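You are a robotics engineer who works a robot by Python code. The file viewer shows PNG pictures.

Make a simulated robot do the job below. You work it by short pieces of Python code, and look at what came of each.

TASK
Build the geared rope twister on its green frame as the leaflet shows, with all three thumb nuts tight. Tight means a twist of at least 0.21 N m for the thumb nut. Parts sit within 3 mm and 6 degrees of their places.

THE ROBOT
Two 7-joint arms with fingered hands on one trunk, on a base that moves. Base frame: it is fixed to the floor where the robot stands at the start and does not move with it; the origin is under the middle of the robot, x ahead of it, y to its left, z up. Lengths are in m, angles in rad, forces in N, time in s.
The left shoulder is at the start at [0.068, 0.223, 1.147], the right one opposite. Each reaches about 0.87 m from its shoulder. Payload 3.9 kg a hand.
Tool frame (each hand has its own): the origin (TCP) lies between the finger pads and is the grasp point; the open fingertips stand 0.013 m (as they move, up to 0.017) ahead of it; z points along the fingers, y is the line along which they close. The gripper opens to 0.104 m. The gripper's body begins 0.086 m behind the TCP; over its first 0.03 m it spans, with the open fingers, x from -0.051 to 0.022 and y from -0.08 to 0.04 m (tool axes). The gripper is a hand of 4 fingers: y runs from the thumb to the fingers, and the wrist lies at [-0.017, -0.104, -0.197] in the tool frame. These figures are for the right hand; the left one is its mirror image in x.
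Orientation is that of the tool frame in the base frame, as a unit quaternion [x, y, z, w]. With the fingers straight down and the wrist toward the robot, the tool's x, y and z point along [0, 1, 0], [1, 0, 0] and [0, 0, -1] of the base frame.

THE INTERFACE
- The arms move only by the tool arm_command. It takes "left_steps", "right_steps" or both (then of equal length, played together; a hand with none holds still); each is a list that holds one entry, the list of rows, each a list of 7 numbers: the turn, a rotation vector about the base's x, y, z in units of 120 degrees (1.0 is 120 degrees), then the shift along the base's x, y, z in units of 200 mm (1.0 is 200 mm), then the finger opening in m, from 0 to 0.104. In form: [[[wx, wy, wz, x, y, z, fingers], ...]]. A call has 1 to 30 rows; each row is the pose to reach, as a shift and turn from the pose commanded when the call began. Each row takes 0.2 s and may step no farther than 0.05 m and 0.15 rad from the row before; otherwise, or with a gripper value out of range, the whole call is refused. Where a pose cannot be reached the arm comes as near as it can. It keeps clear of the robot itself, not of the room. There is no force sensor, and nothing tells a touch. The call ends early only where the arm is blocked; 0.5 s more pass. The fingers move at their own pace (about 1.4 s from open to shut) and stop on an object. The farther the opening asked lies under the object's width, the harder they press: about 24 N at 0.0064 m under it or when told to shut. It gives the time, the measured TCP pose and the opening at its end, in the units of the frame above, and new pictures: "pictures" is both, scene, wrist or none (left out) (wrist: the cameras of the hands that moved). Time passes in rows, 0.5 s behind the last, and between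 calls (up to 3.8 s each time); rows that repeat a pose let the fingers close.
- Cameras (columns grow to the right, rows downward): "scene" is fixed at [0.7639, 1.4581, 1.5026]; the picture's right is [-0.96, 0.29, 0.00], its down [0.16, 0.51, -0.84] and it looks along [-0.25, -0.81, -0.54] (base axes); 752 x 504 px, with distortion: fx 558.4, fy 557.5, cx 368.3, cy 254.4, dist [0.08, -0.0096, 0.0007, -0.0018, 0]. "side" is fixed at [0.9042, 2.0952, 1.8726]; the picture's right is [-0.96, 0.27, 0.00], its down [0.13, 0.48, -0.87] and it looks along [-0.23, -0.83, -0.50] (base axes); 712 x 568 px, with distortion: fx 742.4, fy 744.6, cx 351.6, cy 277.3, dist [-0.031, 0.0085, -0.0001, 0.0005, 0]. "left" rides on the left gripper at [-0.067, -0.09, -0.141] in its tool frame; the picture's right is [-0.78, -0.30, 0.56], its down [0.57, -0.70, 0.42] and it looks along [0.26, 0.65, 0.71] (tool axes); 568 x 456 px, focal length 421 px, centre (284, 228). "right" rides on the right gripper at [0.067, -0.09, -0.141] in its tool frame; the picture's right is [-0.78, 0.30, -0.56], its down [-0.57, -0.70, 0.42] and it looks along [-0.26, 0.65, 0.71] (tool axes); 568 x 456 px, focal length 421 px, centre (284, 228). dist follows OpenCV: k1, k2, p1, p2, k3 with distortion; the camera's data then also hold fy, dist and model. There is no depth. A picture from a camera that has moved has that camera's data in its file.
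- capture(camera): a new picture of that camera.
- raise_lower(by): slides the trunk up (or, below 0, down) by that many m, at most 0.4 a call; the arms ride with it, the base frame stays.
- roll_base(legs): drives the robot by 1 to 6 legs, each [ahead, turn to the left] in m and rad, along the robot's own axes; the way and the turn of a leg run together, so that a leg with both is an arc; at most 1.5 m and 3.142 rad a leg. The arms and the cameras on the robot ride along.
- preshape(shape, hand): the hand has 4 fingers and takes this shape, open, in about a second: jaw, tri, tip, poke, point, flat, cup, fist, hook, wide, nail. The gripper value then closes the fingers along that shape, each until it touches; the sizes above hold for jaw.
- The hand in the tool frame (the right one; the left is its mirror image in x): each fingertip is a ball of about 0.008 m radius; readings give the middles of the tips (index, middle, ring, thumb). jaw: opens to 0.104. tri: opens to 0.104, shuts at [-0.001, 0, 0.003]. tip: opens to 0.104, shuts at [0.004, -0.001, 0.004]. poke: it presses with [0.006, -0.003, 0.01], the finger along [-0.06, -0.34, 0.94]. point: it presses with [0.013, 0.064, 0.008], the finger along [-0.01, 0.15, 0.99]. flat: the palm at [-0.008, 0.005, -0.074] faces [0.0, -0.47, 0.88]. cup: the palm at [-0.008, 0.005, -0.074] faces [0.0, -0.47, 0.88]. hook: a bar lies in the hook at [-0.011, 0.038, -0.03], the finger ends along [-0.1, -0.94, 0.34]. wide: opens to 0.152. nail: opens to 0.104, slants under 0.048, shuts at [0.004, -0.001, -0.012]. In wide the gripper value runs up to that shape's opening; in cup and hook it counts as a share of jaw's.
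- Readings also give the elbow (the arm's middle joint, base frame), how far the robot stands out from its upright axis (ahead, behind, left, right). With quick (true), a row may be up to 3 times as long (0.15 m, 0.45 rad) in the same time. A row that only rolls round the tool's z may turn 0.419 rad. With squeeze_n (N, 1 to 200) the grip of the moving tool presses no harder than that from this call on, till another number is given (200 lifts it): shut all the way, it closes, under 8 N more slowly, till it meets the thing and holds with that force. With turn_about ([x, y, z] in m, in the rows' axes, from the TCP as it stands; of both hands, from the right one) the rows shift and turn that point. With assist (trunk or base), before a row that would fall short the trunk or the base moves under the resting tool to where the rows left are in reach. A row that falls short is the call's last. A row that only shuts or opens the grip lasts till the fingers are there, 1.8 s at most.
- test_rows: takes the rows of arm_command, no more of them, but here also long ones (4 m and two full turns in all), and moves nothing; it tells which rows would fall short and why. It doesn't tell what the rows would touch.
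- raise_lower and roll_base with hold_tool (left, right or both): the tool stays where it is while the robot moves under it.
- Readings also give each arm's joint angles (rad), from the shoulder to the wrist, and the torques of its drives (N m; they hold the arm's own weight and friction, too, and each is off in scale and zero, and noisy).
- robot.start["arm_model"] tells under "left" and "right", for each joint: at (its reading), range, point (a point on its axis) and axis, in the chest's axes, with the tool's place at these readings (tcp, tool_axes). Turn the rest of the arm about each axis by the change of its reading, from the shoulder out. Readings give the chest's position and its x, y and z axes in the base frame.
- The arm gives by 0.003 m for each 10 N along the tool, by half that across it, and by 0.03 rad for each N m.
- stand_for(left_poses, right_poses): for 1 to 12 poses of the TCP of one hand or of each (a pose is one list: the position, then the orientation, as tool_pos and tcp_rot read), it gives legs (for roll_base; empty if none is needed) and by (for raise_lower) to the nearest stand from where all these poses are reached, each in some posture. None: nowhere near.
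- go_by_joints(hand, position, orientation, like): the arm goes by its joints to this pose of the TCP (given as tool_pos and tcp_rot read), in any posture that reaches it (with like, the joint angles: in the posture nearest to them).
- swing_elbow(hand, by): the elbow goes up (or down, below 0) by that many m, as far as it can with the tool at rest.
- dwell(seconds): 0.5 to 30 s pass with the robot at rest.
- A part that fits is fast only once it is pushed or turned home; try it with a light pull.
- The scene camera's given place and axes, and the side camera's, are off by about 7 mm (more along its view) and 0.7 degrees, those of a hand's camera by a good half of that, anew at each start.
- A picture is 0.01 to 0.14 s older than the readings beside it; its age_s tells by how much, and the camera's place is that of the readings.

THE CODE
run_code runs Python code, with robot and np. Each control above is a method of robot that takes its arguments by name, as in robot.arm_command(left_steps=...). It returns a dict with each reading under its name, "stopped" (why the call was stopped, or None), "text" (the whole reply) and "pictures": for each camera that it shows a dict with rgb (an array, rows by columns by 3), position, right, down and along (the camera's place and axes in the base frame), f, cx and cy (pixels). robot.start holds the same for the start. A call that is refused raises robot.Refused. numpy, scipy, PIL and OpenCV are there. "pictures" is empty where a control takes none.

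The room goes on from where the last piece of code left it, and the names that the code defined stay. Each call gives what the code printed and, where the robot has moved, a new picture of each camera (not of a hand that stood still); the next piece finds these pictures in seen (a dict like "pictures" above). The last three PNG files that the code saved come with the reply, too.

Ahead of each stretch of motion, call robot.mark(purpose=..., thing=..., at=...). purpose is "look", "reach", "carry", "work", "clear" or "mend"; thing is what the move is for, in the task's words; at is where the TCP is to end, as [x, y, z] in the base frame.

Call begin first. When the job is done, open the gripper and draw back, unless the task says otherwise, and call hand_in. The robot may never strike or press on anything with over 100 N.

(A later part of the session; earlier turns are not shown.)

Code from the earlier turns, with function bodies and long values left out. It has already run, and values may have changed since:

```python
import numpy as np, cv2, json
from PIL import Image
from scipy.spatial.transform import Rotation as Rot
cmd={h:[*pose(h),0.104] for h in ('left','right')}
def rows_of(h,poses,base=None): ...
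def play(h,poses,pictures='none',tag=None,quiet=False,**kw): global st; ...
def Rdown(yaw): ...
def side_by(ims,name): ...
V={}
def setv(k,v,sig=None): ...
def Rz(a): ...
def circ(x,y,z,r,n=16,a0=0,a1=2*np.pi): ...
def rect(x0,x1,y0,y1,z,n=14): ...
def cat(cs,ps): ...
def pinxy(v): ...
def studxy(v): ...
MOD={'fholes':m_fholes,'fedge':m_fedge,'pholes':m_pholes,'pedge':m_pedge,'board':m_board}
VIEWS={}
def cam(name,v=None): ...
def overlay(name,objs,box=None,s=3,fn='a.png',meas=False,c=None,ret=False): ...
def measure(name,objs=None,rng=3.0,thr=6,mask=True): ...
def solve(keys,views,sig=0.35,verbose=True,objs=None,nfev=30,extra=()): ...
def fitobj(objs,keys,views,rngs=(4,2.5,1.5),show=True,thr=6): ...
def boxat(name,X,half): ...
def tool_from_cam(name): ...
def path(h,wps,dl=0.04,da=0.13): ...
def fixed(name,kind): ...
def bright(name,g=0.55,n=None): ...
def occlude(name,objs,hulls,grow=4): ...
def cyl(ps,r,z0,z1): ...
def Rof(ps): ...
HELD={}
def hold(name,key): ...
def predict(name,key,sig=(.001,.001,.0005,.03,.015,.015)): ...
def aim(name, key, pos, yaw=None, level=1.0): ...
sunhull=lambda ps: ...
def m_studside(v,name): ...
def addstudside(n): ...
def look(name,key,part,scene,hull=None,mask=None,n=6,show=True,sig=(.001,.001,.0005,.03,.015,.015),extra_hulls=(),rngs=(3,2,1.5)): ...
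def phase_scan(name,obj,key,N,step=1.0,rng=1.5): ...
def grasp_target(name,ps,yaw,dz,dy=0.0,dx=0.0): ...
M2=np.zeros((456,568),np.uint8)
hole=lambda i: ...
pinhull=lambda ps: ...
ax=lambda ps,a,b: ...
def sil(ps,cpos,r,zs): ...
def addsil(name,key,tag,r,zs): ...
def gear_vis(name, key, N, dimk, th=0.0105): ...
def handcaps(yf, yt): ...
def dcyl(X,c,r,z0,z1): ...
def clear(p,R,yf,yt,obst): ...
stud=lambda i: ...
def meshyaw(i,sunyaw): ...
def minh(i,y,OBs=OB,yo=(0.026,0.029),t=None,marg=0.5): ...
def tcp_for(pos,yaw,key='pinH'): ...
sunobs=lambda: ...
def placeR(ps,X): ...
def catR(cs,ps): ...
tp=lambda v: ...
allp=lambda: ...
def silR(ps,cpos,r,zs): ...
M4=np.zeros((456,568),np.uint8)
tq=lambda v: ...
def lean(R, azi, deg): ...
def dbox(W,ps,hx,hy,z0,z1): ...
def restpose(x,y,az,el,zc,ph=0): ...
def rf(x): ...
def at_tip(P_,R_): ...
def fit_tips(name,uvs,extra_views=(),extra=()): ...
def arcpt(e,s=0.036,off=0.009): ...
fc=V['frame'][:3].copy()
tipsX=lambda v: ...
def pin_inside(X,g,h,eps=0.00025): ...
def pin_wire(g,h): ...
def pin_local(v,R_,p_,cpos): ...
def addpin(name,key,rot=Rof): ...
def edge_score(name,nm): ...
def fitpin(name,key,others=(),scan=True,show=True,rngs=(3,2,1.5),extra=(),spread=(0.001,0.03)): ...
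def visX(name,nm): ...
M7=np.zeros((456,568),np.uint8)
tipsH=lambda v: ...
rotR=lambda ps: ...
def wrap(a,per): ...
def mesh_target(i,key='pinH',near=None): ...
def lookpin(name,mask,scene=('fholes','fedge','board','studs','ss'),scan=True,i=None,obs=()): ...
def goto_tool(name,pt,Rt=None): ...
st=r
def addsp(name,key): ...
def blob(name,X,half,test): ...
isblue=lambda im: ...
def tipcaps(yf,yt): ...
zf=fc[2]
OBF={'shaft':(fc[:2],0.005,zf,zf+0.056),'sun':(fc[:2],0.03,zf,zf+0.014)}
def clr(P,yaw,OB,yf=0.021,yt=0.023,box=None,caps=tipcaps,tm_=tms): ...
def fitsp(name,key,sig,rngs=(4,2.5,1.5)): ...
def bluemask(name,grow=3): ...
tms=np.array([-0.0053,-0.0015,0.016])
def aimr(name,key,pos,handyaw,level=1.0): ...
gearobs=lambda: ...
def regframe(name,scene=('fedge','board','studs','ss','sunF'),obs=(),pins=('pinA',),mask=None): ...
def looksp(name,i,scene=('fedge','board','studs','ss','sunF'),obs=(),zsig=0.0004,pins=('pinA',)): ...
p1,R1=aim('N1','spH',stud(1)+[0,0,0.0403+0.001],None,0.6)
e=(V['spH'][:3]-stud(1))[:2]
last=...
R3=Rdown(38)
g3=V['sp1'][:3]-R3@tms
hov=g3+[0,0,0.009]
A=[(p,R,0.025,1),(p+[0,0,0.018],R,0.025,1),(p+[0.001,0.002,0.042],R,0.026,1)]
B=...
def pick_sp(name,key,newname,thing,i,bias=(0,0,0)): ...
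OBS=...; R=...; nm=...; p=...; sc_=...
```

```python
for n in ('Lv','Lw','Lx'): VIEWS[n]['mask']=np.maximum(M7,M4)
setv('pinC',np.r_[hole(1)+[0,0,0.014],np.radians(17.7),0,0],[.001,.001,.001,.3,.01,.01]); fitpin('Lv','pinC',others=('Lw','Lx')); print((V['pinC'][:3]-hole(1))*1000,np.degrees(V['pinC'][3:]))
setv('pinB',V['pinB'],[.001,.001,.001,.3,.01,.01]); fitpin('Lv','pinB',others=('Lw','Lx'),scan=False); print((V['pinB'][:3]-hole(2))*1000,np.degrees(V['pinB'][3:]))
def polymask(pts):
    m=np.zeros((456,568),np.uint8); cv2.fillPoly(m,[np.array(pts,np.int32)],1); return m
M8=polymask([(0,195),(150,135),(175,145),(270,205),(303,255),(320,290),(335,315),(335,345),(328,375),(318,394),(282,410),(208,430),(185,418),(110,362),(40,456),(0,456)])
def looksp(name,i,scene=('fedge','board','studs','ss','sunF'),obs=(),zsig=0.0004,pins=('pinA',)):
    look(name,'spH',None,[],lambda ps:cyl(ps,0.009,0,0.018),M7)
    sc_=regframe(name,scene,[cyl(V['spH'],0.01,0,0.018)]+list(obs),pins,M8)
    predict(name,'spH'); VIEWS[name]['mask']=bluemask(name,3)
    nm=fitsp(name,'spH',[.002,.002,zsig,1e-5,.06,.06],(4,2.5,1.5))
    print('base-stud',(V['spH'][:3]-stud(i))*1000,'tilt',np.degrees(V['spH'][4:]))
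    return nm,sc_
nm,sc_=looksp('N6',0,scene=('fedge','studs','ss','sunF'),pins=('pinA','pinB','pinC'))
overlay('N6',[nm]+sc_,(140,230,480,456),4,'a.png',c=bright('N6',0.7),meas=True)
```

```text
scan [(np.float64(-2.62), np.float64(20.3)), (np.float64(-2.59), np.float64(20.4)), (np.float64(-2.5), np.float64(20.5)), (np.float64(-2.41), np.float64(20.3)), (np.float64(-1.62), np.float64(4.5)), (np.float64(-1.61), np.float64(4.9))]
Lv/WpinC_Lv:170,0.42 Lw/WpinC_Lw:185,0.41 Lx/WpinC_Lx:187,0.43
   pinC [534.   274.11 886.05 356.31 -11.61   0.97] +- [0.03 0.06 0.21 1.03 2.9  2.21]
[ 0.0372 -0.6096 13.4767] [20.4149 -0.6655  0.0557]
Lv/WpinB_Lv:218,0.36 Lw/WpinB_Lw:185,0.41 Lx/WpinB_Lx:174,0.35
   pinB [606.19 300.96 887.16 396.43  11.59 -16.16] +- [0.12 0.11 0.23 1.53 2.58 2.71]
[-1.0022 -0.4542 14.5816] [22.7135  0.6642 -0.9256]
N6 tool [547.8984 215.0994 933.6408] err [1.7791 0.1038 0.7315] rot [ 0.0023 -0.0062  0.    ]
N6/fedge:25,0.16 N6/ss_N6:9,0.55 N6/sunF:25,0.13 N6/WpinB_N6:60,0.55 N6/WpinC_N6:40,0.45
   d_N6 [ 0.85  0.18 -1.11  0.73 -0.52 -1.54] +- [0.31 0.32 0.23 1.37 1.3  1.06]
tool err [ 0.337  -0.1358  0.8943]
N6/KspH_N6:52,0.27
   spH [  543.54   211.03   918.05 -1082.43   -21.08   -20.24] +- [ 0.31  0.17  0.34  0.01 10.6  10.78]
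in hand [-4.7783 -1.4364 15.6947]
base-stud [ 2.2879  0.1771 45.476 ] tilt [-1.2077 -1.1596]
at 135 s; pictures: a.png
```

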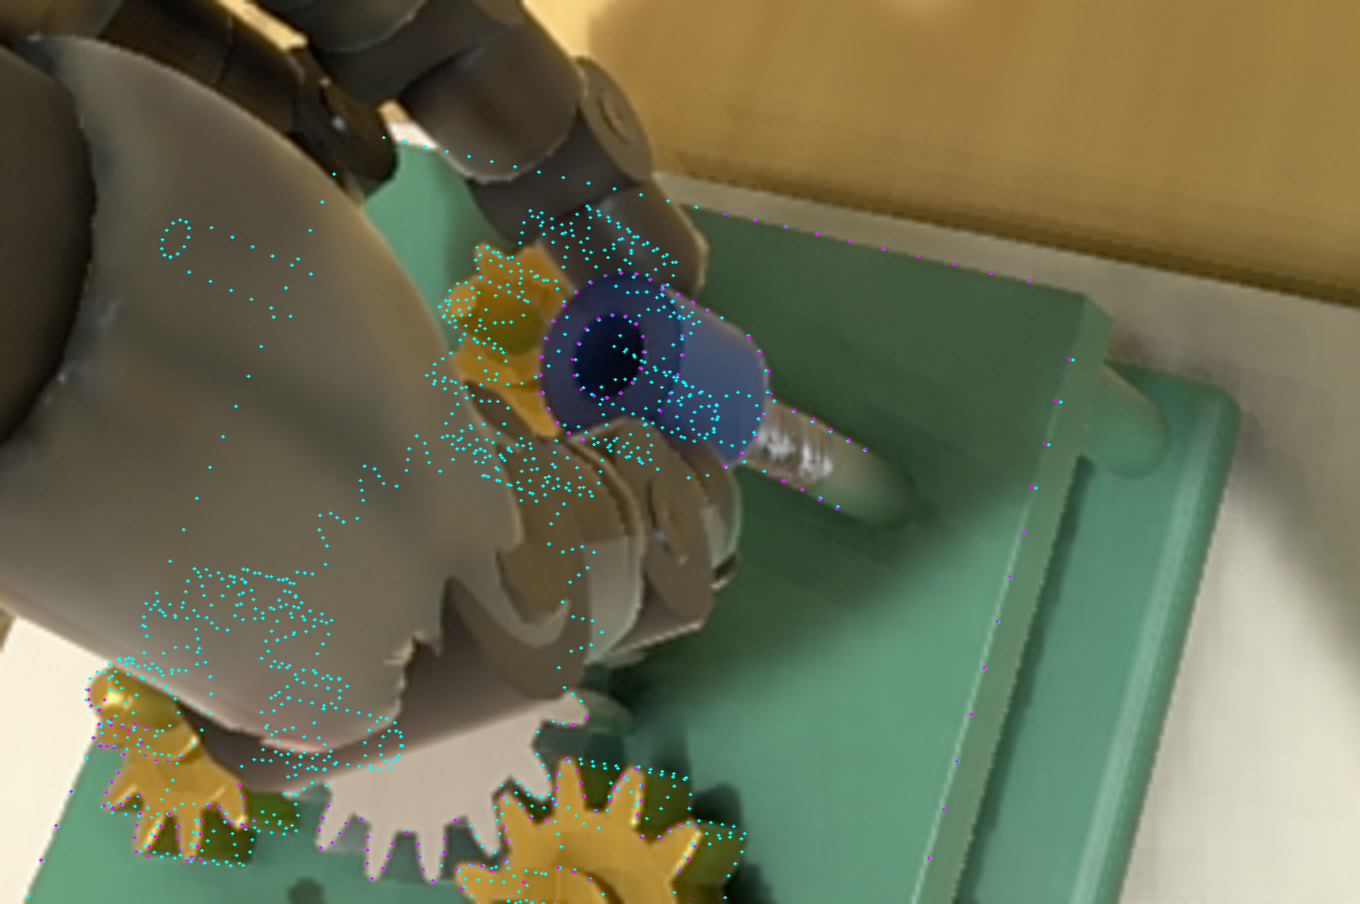

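```python
kw=dict(scene=('fedge','studs','ss','sunF'),pins=('pinB','pinC'))
p1,R1=aim('N6','spH',stud(0)+[0,0,0.0403+0.001],None,0.6)
r=play('left',path('left',[(p1,R1,0.0,1)]))
nm,sc_=looksp('N7',0,**kw)
e=(V['spH'][:3]-stud(0))[:2]
if np.linalg.norm(e)<0.001:
    p2,R2=aim('N7','spH',stud(0)+[0,0,0.0403-0.004],None,0.0)
    r=play('left',path('left',[(p2,R2,0.0,1),(p2+[0,0,-0.008],R2,0.0,1)]))
    nm,sc_=looksp('N8',0,zsig=0.002,**kw); last='N8'
else: last='N7'
overlay(last,[nm],(200,230,450,456),4.5,'a.png',c=bright(last,0.7))
```

```text
t=135.7 left pos [0.5454 0.2133 0.9293] err [ 1.3773 -1.3192  0.5562] rot err [ 0.0022 -0.0049 -0.0014] gap 0.013 stopped None
   q [ 0.271  0.309 -0.07   2.138  0.464 -1.682 -0.023] tau [11.33  2.77  3.72  6.4  -0.46  0.66 -0.03] chest [0.0006, -0.0011, 1.1673]
N7 tool [545.2223 213.518  928.3873] err [ 1.1997 -1.1012 -0.3565] rot [ 0.0015 -0.0027  0.0007]
N7/fedge:24,0.22 N7/ss_N7:5,0.75 N7/sunF:21,0.17 N7/WpinB_N7:60,0.63 N7/WpinC_N7:44,0.40
   d_N7 [ 0.2  -0.   -1.01 -0.02  1.56 -3.22] +- [0.3  0.33 0.24 1.42 1.29 1.08]
tool err [ 0.6135 -0.9699  0.48  ]
N7/KspH_N7:53,0.30
   spH [  541.38   210.06   913.59 -1082.39    -4.6     -4.34] +- [ 0.32  0.15  0.35  0.01  9.77 11.41]
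in hand [-4.8069 -1.5627 15.5676]
base-stud [ 0.1272 -0.7972 41.0132] tilt [-0.2636 -0.2487]
t=136.6 left pos [0.5454 0.2138 0.9145] err [ 1.5045 -1.6164 -1.5305] rot err [ 0.0022 -0.0049 -0.0014] gap 0.0129 stopped None
   q [ 0.241  0.307 -0.079  2.131  0.456 -1.649 -0.035] tau [11.    1.8   3.44  6.26 -0.64  0.75  0.04] chest [0.0006, -0.0011, 1.1673]
N8 tool [545.0122 213.6099 916.7973] err [ 1.1167 -1.8065  0.7668] rot [ 0.0025 -0.0017 -0.0006]
N8/fedge:24,0.44 N8/sunF:21,0.15 N8/WpinB_N8:68,0.72 N8/WpinC_N8:50,0.36
   d_N8 [ 0.58  0.76 -0.67  1.79  0.89 -2.54] +- [0.28 0.32 0.23 1.42 1.24 1.1 ]
tool err [-0.0265 -1.0998  0.6571]
N8/KspH_N8:51,0.46
   spH [  540.43   210.68   901.21 -1082.45     2.64     6.52] +- [ 0.65  0.17  0.79  0.01 10.56 13.27]
in hand [-4.9228 -1.6663 15.4148]
base-stud [-0.8243 -0.1749 28.6324] tilt [0.1511 0.3736]
at 137 s; pictures: scene, left, side, a.png
```

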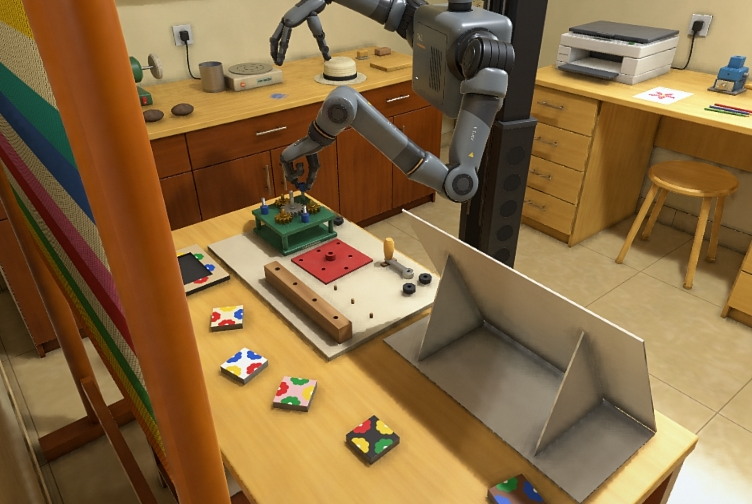

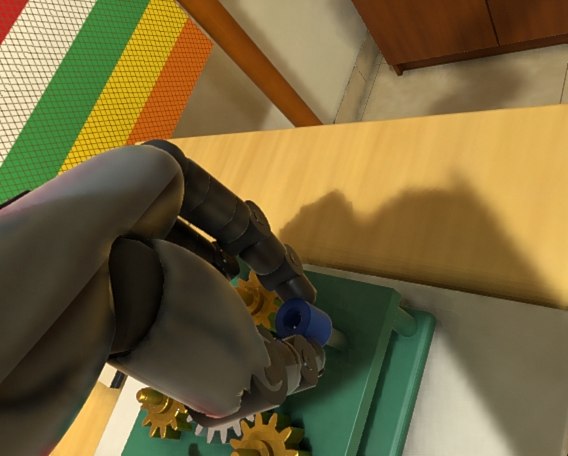

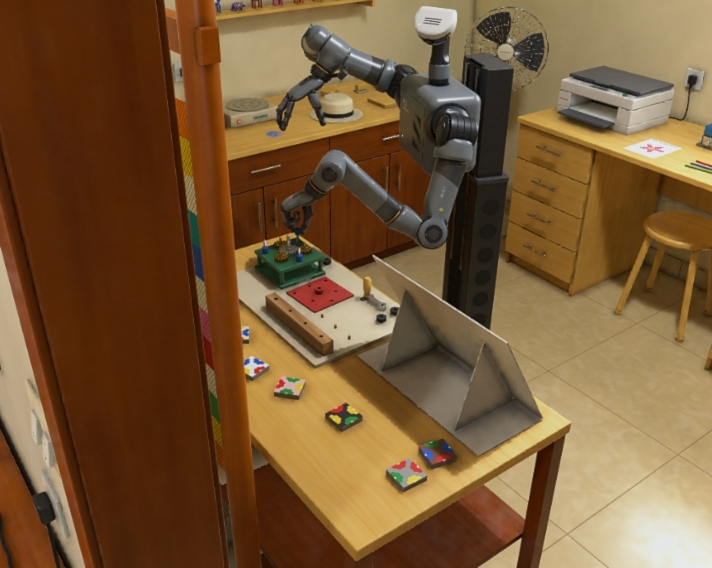

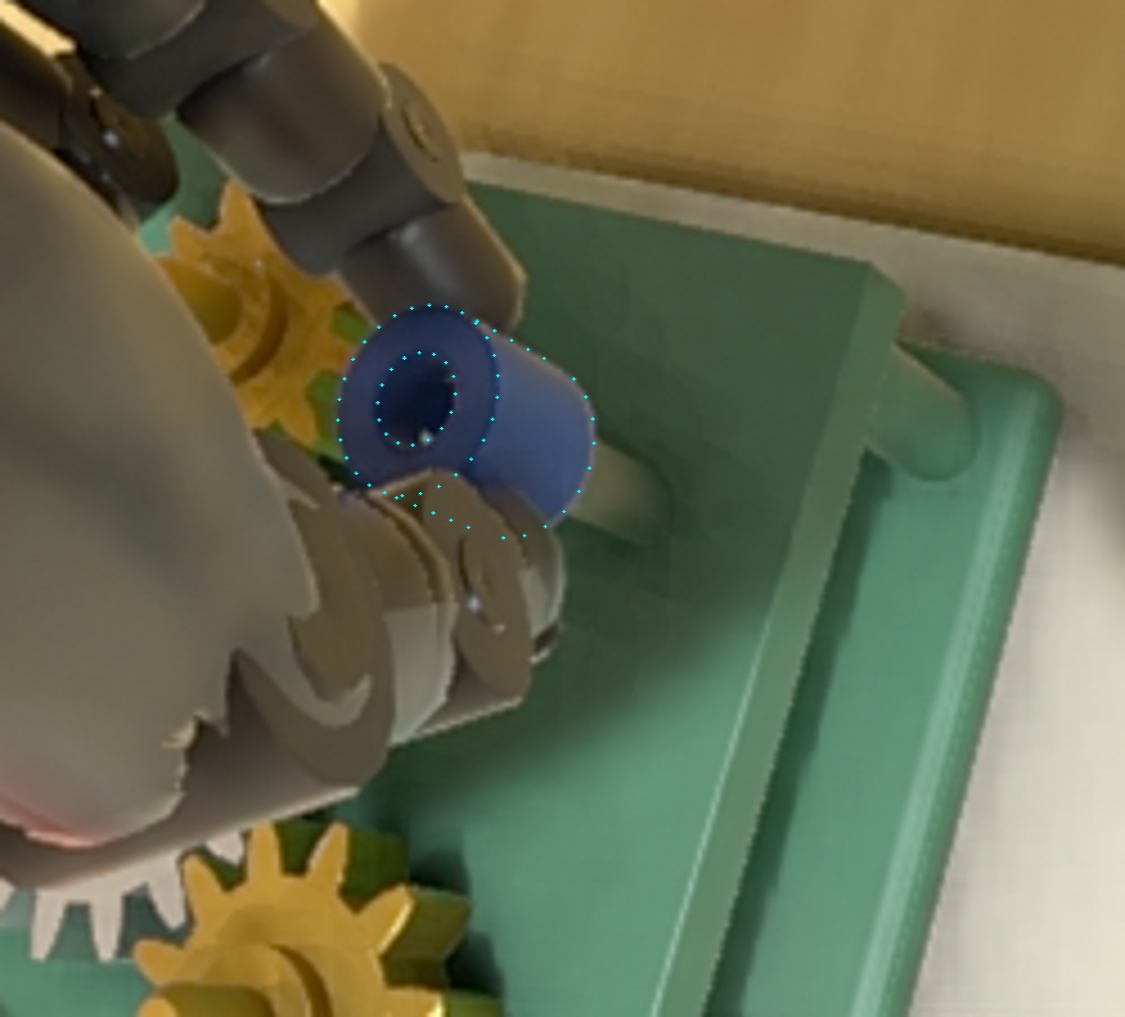

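```python
setv('bodim',[0.012,0.0055,0.014],[.002,.002,.003])
def addboss(name,key):
    nm=f'B{key}_{name}'; cpos=np.array(cam(name)['position'])
    def m(v):
        ro,ri,h=v['bodim']; ps=v[key]; c=Rof(ps).T@(cpos-ps[:3]); a=np.arctan2(c[1],c[0])
        return cat([circ(0,0,h,ro,28),circ(0,0,h,ri,16),circ(0,0,0,ro,10,a-1.35,a+1.35),sil(ps,cpos,ro,np.linspace(0.15,0.85,5)*h)],ps)
    MOD[nm]=m; return nm
ns=['L0','LO','Lv','Lw','Ls','LA','LD','S18']
for n in ('Lv','Lw','Ls'): VIEWS[n]['mask']=M8
for rg in (3,2,1.5):
    objs=[addboss(n,'plate') for n in ns]
    for n,o in zip(ns,objs): measure(n,[o],rng=rg,thr=2.5)
    solve(['bodim'],ns,objs=objs,verbose=rg==1.5,nfev=8)
ims=[]
for n in ['L0','LO','Lv','Ls']:
    h=int(0.025*cam(n)['f']/np.linalg.norm(cam(n)['position']-V['plate'][:3])); ims.append(overlay(n,[f'Bplate_{n}','pholes'],boxat(n,V['plate'][:3]+[0,0,0.007],h),200/h,ret=True,c=bright(n,0.7)))
side_by(ims,'a.png')
overlay('Lv',['pholes','pedge'],(190,330,400,456),6,'b.png',c=bright('Lv',0.8))
```

```text
L0/Bplate_L0:62,0.29 LO/Bplate_LO:60,0.53 Lv/Bplate_Lv:46,0.40 Lw/Bplate_Lw:37,0.43 Ls/Bplate_Ls:15,0.32 LA/Bplate_LA:64,0.25 LD/Bplate_LD:64,0.41 S18/Bplate_S18:56,0.20
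   bodim [11.63  5.5  14.27] +- [0.04 0.06 0.09]
at 137 s; pictures: a.png, b.png
```

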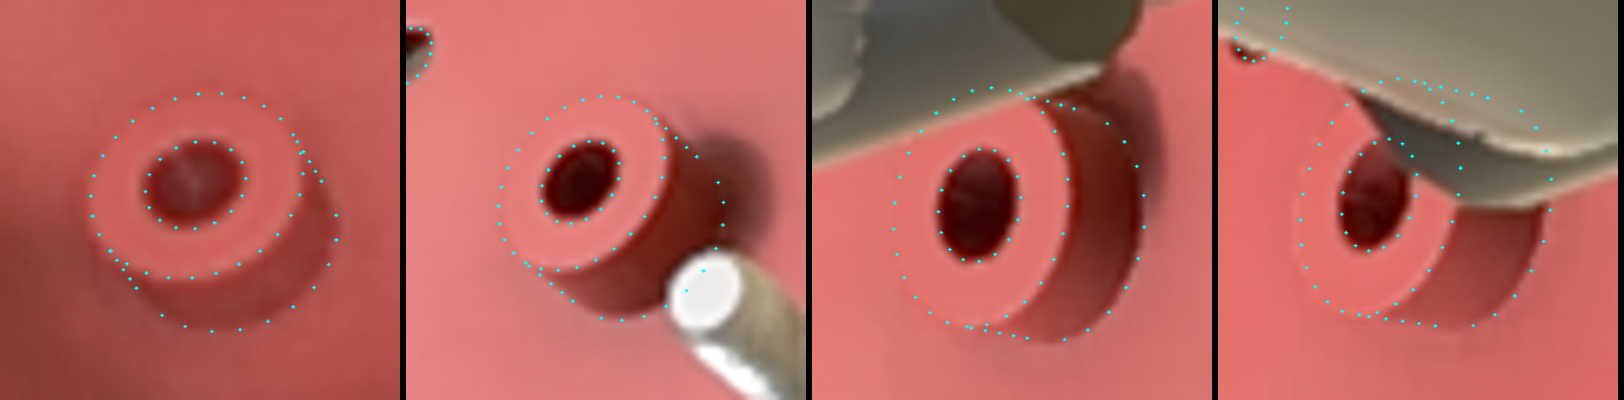

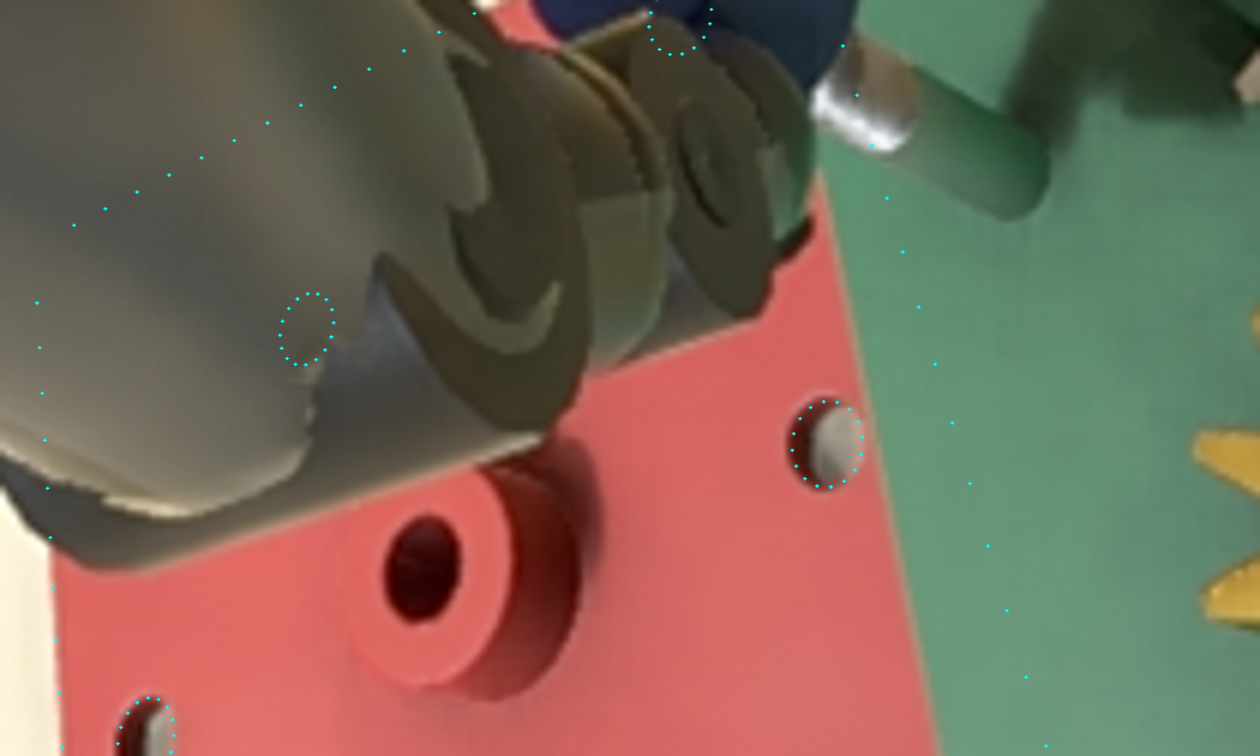

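```python
p,R=aim('N8','spH',stud(0)+[-0.0003,0.0003,0.003],None,0.0)
r=play('left',path('left',[(p,R,0.0,2)]))
tmb=np.array([0.0,-0.0005,0.013])
R3=Rdown(8); g3=V['plate'][:3]-R3@tmb; hov=g3+[0,0,0.012]
A=[(p,R,0.025,1),(p+[0,0,0.018],R,0.025,1),(p+[-0.002,0.0,0.042],R,0.026,1)]
B=[(p+[-0.014,0.018,0.062],Rdown(-20),0.035,1),(np.array([0.518,0.33,0.95]),Rdown(-3),0.07),(np.array([0.522,0.385,0.925]),Rdown(6),0.09),(hov+[0,-0.002,0.05],R3,0.1,1)]
poses=path('left',A+B,0.045)
print(robot.test_rows(left_steps=rows_of('left',poses))['text'][:60])
print([round(min((dcyl(q+tipcaps(g/2+.008,g/2+.009)[0]@Q.T,*v)-tipcaps(g/2+.008,g/2+.009)[1]).min() for v in OBS.values())*1000) for q,Q,g in poses])
robot.mark(purpose='clear',thing='blue spacer 3',at=[float(x) for x in A[-1][0]])
r=play('left',path('left',A,0.045))
robot.mark(purpose='reach',thing='red plate',at=[float(x) for x in g3])
r=play('left',path('left',B,0.045))
st=robot.preshape(shape='tri',hand='left'); cmd['left'][2]=0.104; print(st['left_shape'],st['left_finger_gap'],st['left_tool_pos'])
r=play('left',path('left',[(hov+[0,0,0.03],R3,0.07,1),(hov+[0,0,0.012],R3,0.045,1),(hov,R3,0.04,1),(hov,R3,0.04,1)]))
look('N9',None,None,[],None,M2); print(r['left_fingertips'])
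fixed('S19','S'); fixed('D15','D')
overlay('N9',['pholes','pedge',addboss('N9','plate')],None,2.2,'a.png',c=bright('N9',0.8))
overlay('S19',[],boxat('S19',fc,50),9,'b.png',c=bright('S19',0.8))
```

```text
t=137.4 left pos [0.5449 0.2162 0.8907] err [0.4803 0.3087 0.3019] rot err [ 0.0012 -0.0032 -0.0014] gap 0.0134 stopped None
   q [ 0.197  0.302 -0.096  2.103  0.436 -1.58  -0.056] tau [10.8   2.02  3.57  6.42 -0.74  0.74 -0.02] chest [0.0005, -0.0013, 1.1673]
every row is in reach
left fingertips at the last pose, as n
[8, 8, 14, 29, 22, 20, 25, 29, 55, 75]
t=139.2 left pos [0.5427 0.2154 0.9329] err [ 0.2803 -0.4913  0.5019] rot err [ 0.0022 -0.0049 -0.0014] gap 0.0265 stopped None
   q [ 0.271  0.304 -0.058  2.152  0.466 -1.702 -0.026] tau [11.88  2.8   3.25  5.84 -0.47  0.65  0.04] chest [0.0008, -0.0009, 1.1666]
t=141.2 left pos [0.5266 0.404  0.8923] err [ 0.9496 -0.8404  0.5985] rot err [ 0.0002 -0.0028  0.0005] gap 0.0948 stopped None
   q [ 0.113  0.354  0.241  2.049  0.319 -1.564  0.101] tau [ 9.36  4.96  3.29  6.81 -0.72  0.78  0.03] chest [0.0006, -0.001, 1.1666]
tri 0.0965 [0.5266, 0.4039, 0.8922]
t=143.5 left pos [0.526  0.4064 0.8415] err [ 0.3496 -0.4404 -0.2015] rot err [ 0.0002 -0.0028  0.0005] gap 0.0422 stopped None
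   q [ 0.044  0.318  0.215  1.986  0.29  -1.424  0.075] tau [ 9.36  5.11  3.61  6.9  -0.6   0.78 -0.02] chest [0.0007, -0.0007, 1.1666]
N9 tool [525.7313 406.6873 842.2872] err [ 0.0809 -0.1532  0.5857] rot [ 0.0045 -0.0036  0.001 ]
[[-0.0094, 0.0289, 0.0048], [0.0116, 0.0275, 0.0041], [0.0296, -0.0066, -0.0537], [-0.0005, -0.03, 0.0035]]
at 143 s; pictures: scene, left, side, a.png, b.png
```

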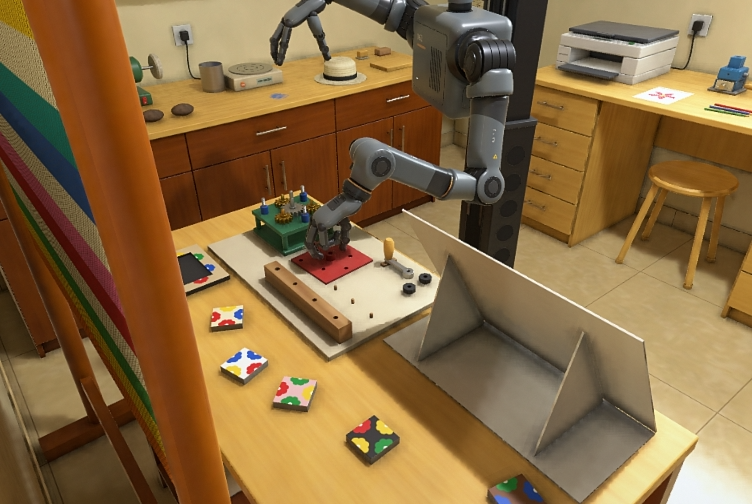

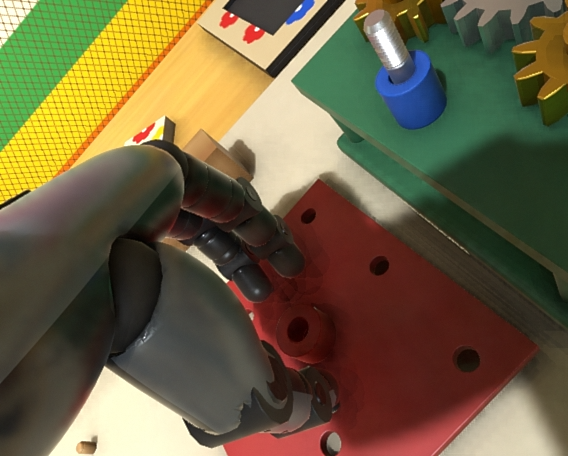

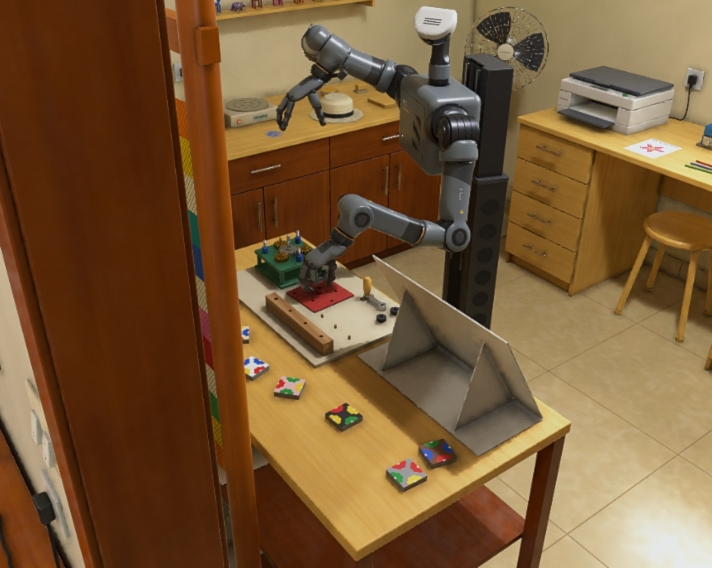

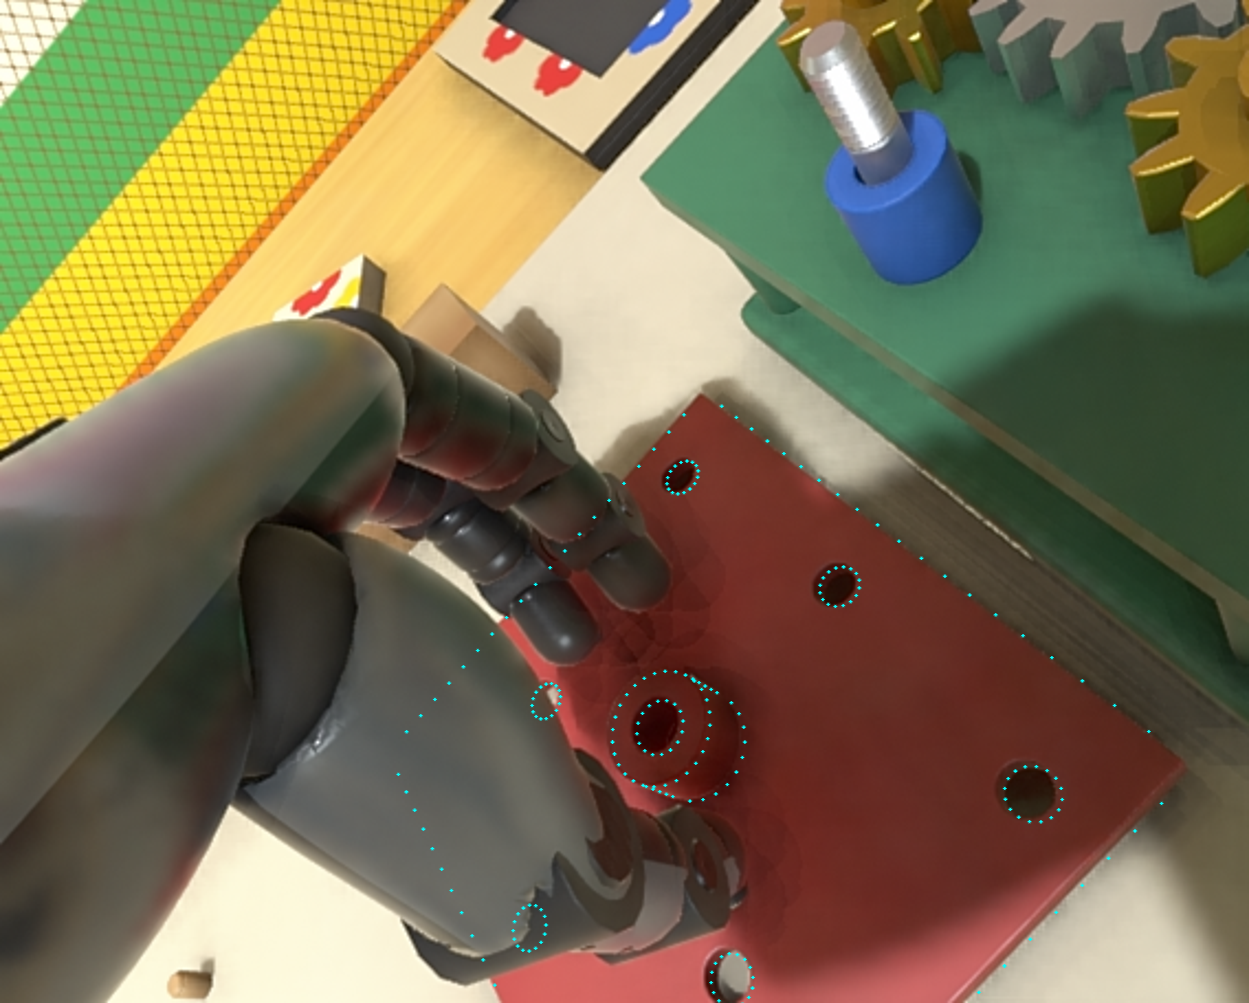

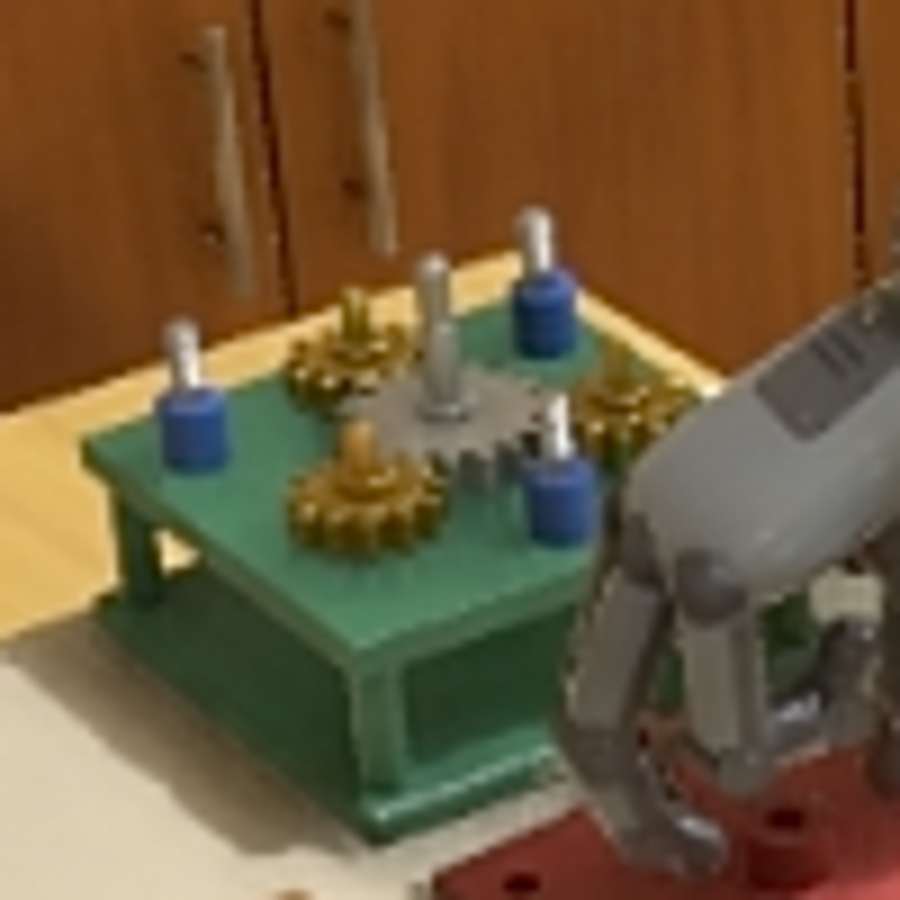

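```python
M9=polymask([(0,195),(150,135),(175,145),(262,180),(295,225),(308,262),(300,280),(274,285),(272,300),(258,308),(275,342),(300,362),(325,368),(343,400),(335,425),(280,442),(208,452),(180,418),(110,362),(40,456),(0,456)])
VIEWS['N9']['mask']=M9
occlude('N9',['pholes','pedge'],[cyl(V['plate'],0.012,0,0.0145)])
fitobj(['pholes','pedge','Bplate_N9'],['d_N9'],['N9'],(4,2.5,1.5),True,thr=2)
hold('N9','plate'); pc,Rc=tool_from_cam('N9'); print((pc-cmd['left'][0])*1000)
overlay('N9',[],(350,0,460,135),8,'b.png',c=bright('N9',1.2))
pg,Rg=goto_tool('N9',V['plate'][:3]-Rc@tmb,Rdown(8))
r=play('left',path('left',[(pg+[0,0,0.003],Rg,0.036,1),(pg,Rg,0.033,1),(pg,Rg,0.0,1),(pg,Rg,0.0,3)]),squeeze_n=20); print(r['left_fingertips'])
robot.mark(purpose='carry',thing='red plate',at=[float(x) for x in fc+[0,0,0.0365]])
r=play('left',path('left',[(pg+[0,0,0.005],Rg,0.0,1),(pg+[0,0,0.016],Rg,0.0,1)])); print(r['left_fingertips'])
setv('plH',np.r_[V['plate'],0,0]); HELD['plH']=(tmb,Rdown(8).T@Rof(V['plH']))
MOD['Hholes']=lambda v: cat([circ(x,y,0,v['pdim'][6]) for x,y in studxy(v)]+[circ(x,y,0,v['pdim'][7]) for x,y in pinxy(v)],v['plH'])
MOD['Hedge']=lambda v: cat(rect(-v['pdim'][0],v['pdim'][0],-v['pdim'][2],v['pdim'][1],0,20),v['plH'])
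look('O1','plH',None,[],lambda ps:cyl(ps,0.012,0,0.014),M9)
overlay('O1',['Hholes','Hedge',addboss('O1','plH')],None,2.2,'a.png',c=bright('O1',0.8))
```

```text
N9/pholes:52,0.76 N9/pedge:32,0.64 N9/Bplate_N9:57,0.59
   d_N9 [ 0.75  0.47  0.37 -0.44 -1.2   1.34] +- [0.31 0.28 0.18 1.35 1.48 1.25]
in hand [ 0.5733 -0.3419 24.5686]
[-0.17   -0.6549 -0.4315]
t=145.7 left pos [0.5243 0.4063 0.8311] err [-1.4706 -1.1612  0.9651] rot err [ 0.0031 -0.0095  0.0017] gap 0.0115 stopped None
   q [ 0.033  0.311  0.211  1.967  0.286 -1.395  0.07 ] tau [ 7.73  4.35  3.38  6.23 -0.65  0.71 -0.08] chest [0.0006, -0.001, 1.1665]
[[-0.0087, 0.0143, 0.0052], [0.0102, 0.0117, 0.0029], [0.0297, -0.0073, -0.0569], [0.001, -0.0165, 0.0026]]
t=146.6 left pos [0.5261 0.4073 0.8446] err [ 0.3294 -0.1612 -1.5349] rot err [ 0.0029 -0.0066  0.0017] gap 0.0107 stopped None
   q [ 0.049  0.323  0.218  1.99   0.295 -1.435  0.077] tau [11.04  6.02  4.21  7.83 -0.72  1.   -0.03] chest [0.0001, 0.0002, 1.1675]
[[-0.0087, 0.0143, 0.0052], [0.0113, 0.0128, 0.004], [0.0302, -0.0052, -0.0634], [0.0012, -0.0163, 0.0035]]
O1 tool [526.016  406.7638 845.4747] err [ 0.2453 -0.6974 -0.6602] rot [ 0.004  -0.0066  0.0024]
at 147 s; pictures: scene, left, side, b.png, a.png
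```

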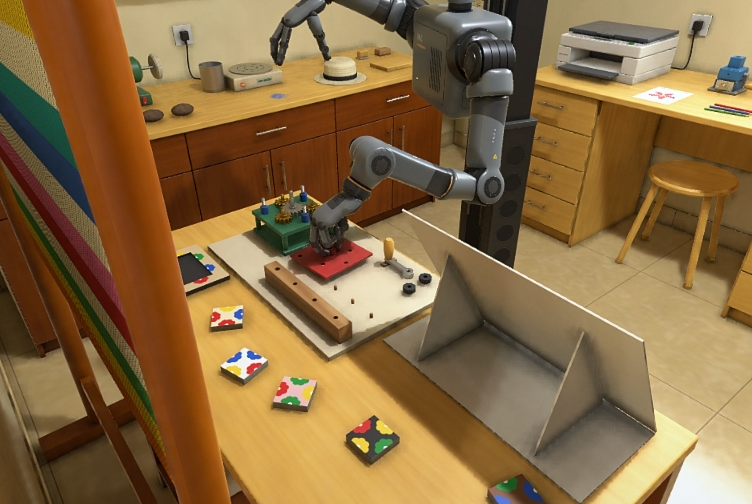

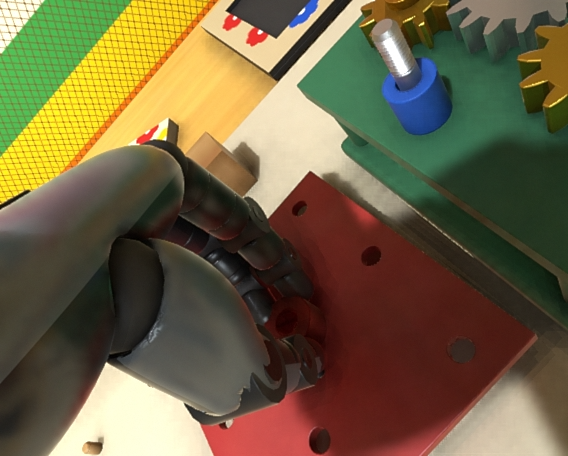

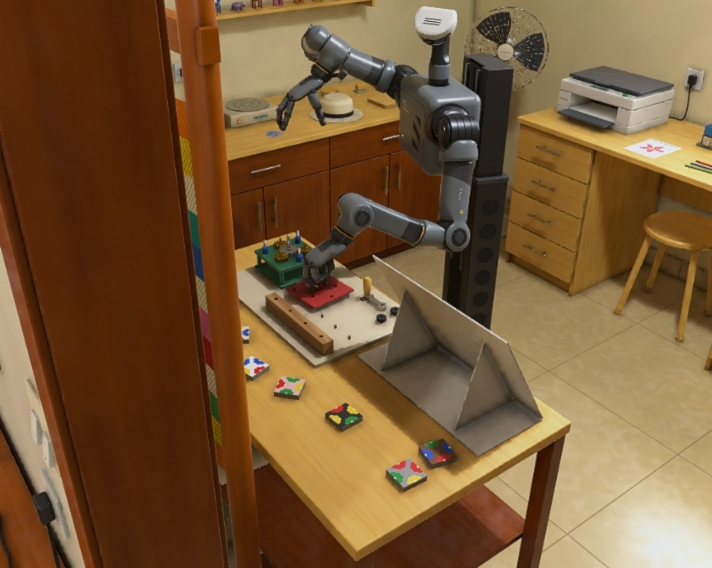

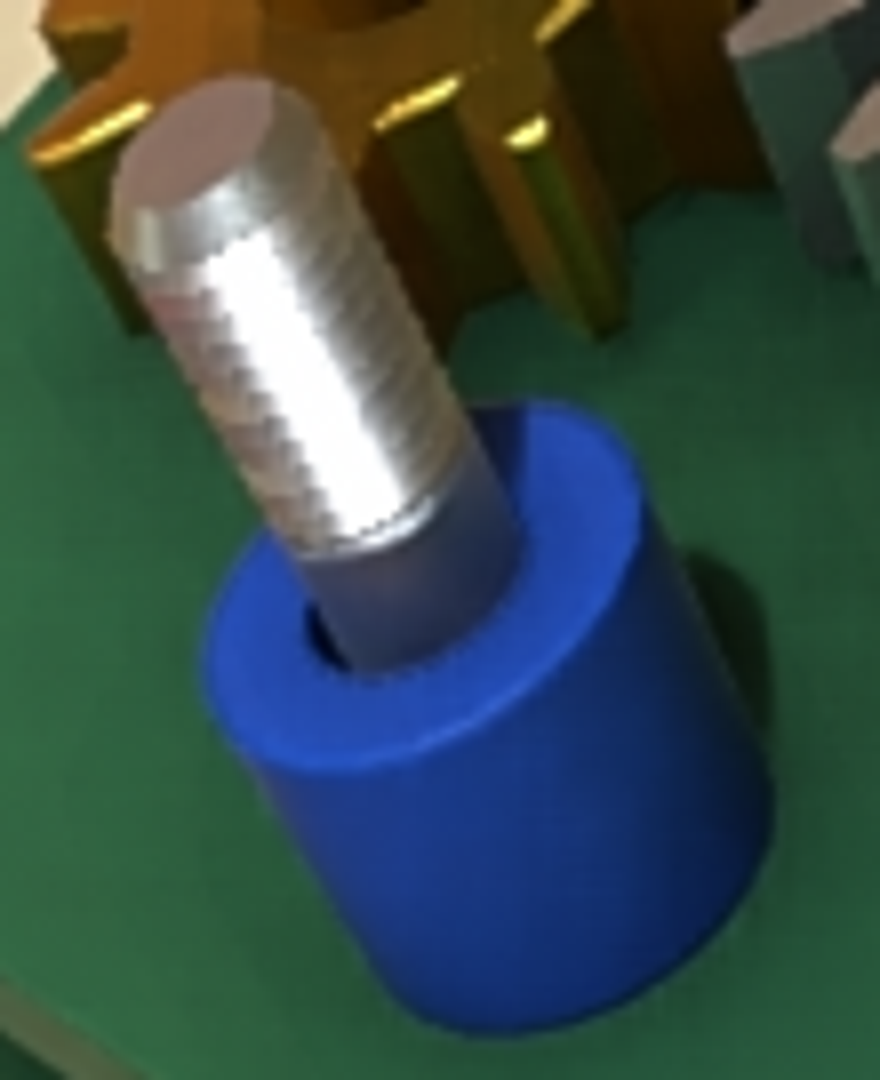

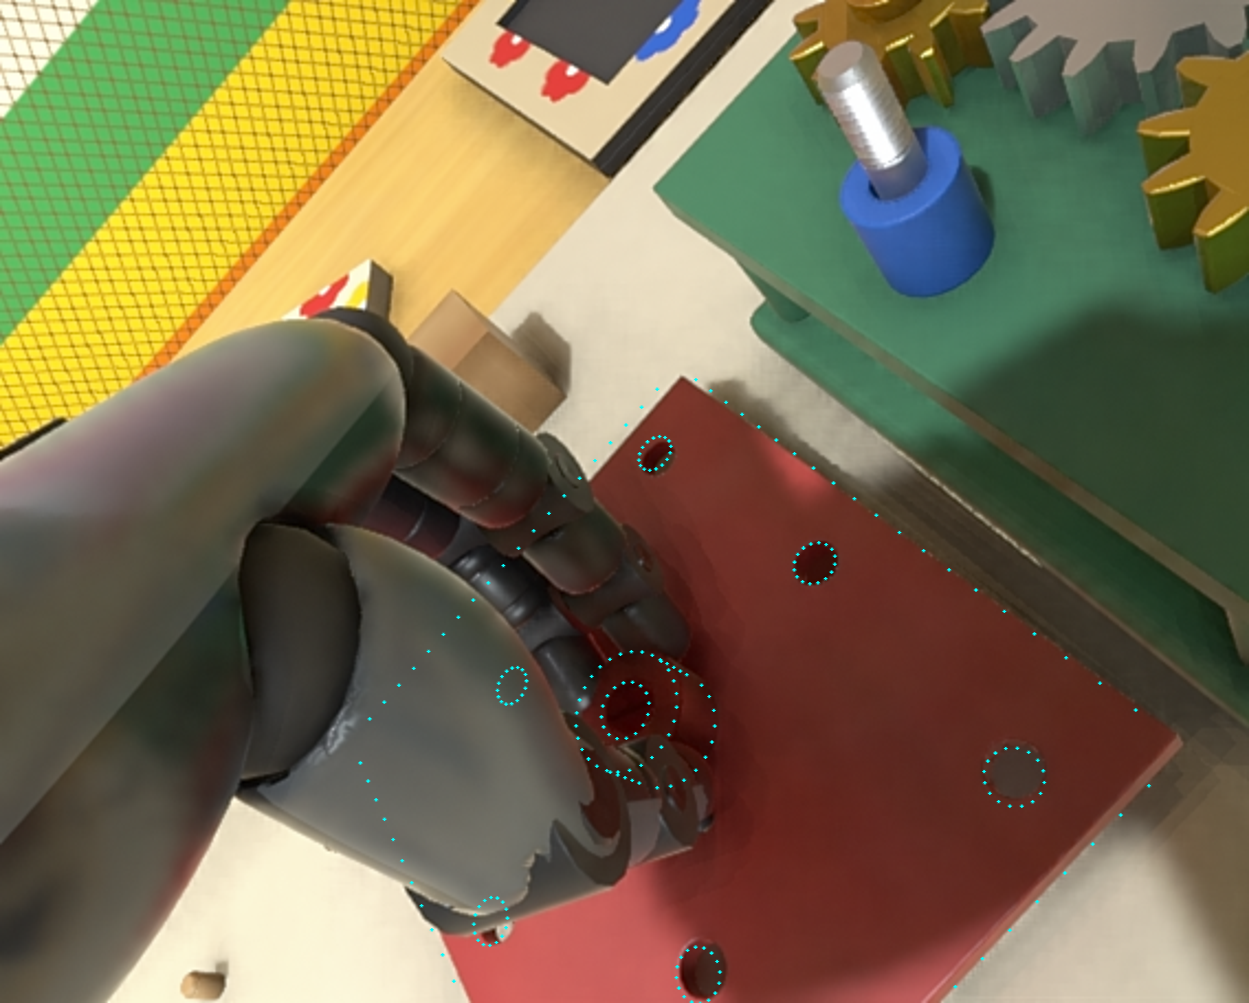

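```python
M10=polymask([(0,195),(150,135),(175,145),(268,200),(305,250),(318,285),(312,300),(300,300),(278,300),(272,318),(275,335),(305,335),(325,355),(325,378),(316,390),(282,408),(208,428),(185,418),(110,362),(40,456),(0,456)])
def fitpl(name,rngs=(5,3,1.8),sig=(.002,.002,.002,.05,.05,.05),obs=(),show=True):
    VIEWS[name]['mask']=M10; setv('plH',V['plH'],sig); b=addboss(name,'plH')
    occlude(name,['Hholes','Hedge'],[cyl(V['plH'],0.012,0,0.0145)]+list(obs),2)
    fitobj(['Hholes','Hedge',b],['plH'],[name],rngs,show,thr=2); hold(name,'plH')
    print('plate-frame',(V['plH'][:3]-fc)*1000,'yaw',np.degrees(V['plH'][3]-V['frame'][3]),'tilt',np.degrees(V['plH'][4:]))
    return b
b=fitpl('O1',(8,5,3,1.8))
overlay('O1',['Hholes','Hedge',b],(180,150,568,456),3.3,'a.png',c=bright('O1',0.7),meas=True)
```

```text
O1/Hholes:65,0.69 O1/Hedge:28,0.52 O1/BplH_O1:30,0.88
   plH [  526.47   406.75   830.21 -2706.1      4.8     18.52] +- [0.11 0.07 0.17 1.12 3.61 2.28]
in hand [-0.0889  0.4049 15.264 ]
plate-frame [-51.8119 139.8223 -42.366 ] yaw 4.923657136717677 tilt [0.2751 1.0611]
at 147 s; pictures: a.png
```

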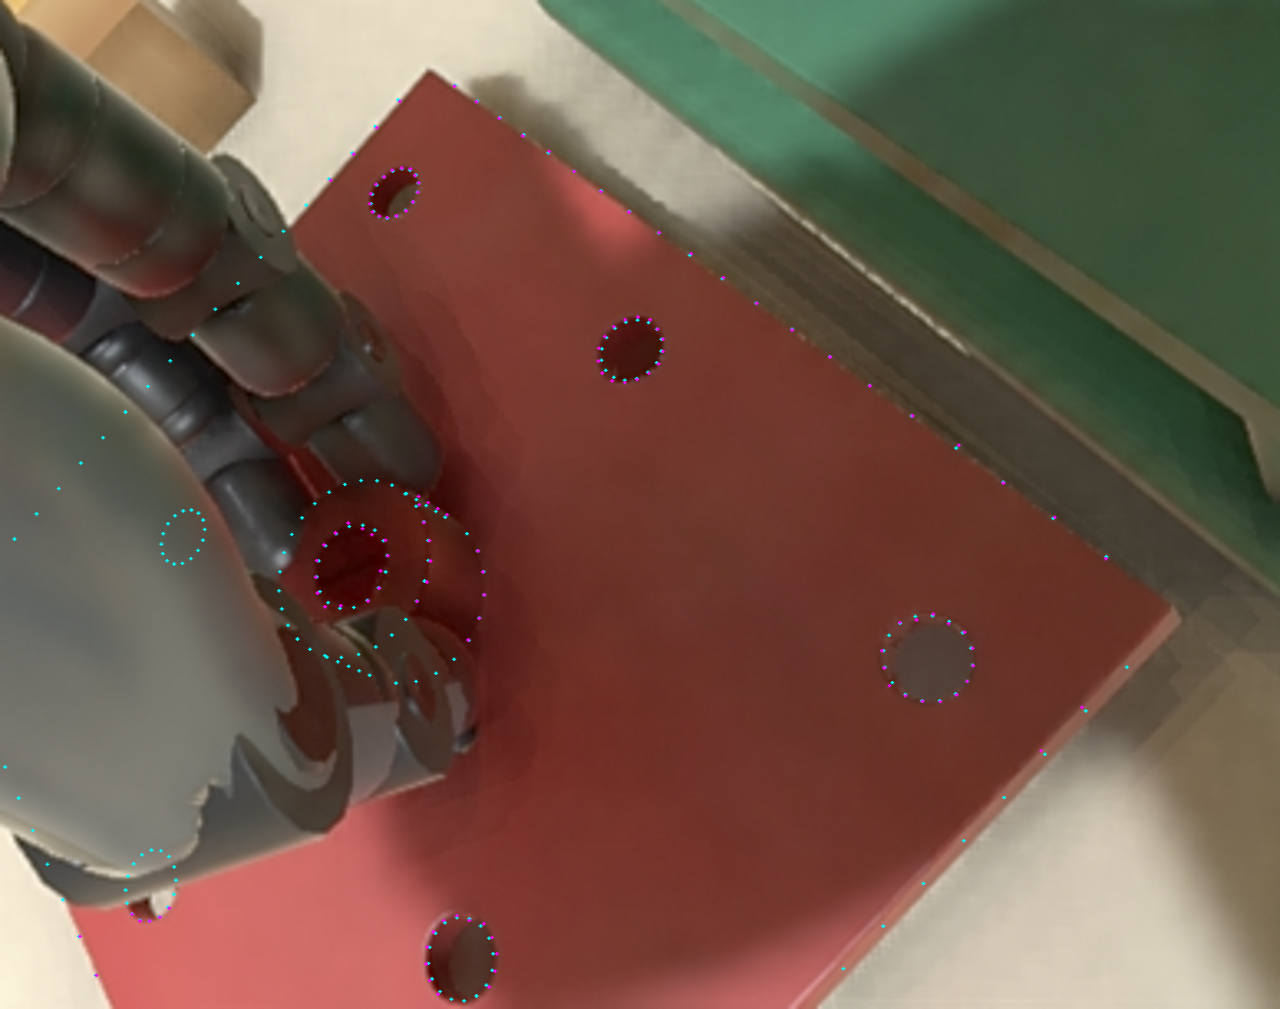

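```python
h1=HELD['plH'][0].copy()
st=robot.dwell(seconds=1.0); print(st['left_fingertips'],st['left_finger_gap'])
look('O2','plH',None,[],lambda ps:cyl(ps,0.012,0,0.014),M10)
b=fitpl('O2',(3,1.8)); print((HELD['plH'][0]-h1)*1000)
d=np.abs(VIEWS['O2']['img']-VIEWS['O1']['img']).mean(2); Image.fromarray(np.clip(d*8,0,255).astype(np.uint8)).resize((1136,912)).save('a.png')
```

```text
[[-0.0087, 0.0143, 0.0052], [0.0113, 0.0128, 0.004], [0.0302, -0.0051, -0.0636], [0.0012, -0.0163, 0.0035]] 0.0107
O2 tool [526.2384 407.1844 845.2997] err [ 0.4678 -0.2767 -0.8353] rot [ 0.0042 -0.0067  0.0023]
O2/Hholes:67,0.72 O2/Hedge:31,0.47 O2/BplH_O2:32,0.77
   plH [  526.91   407.23   829.79 -2704.43     7.05    18.83] +- [0.11 0.07 0.17 1.11 3.47 2.22]
in hand [-0.062   0.6217 15.5076]
plate-frame [-51.3762 140.3034 -42.7838] yaw 5.0191539149047495 tilt [0.4037 1.0787]
[0.0269 0.2168 0.2436]
at 148 s; pictures: scene, side, a.png
```

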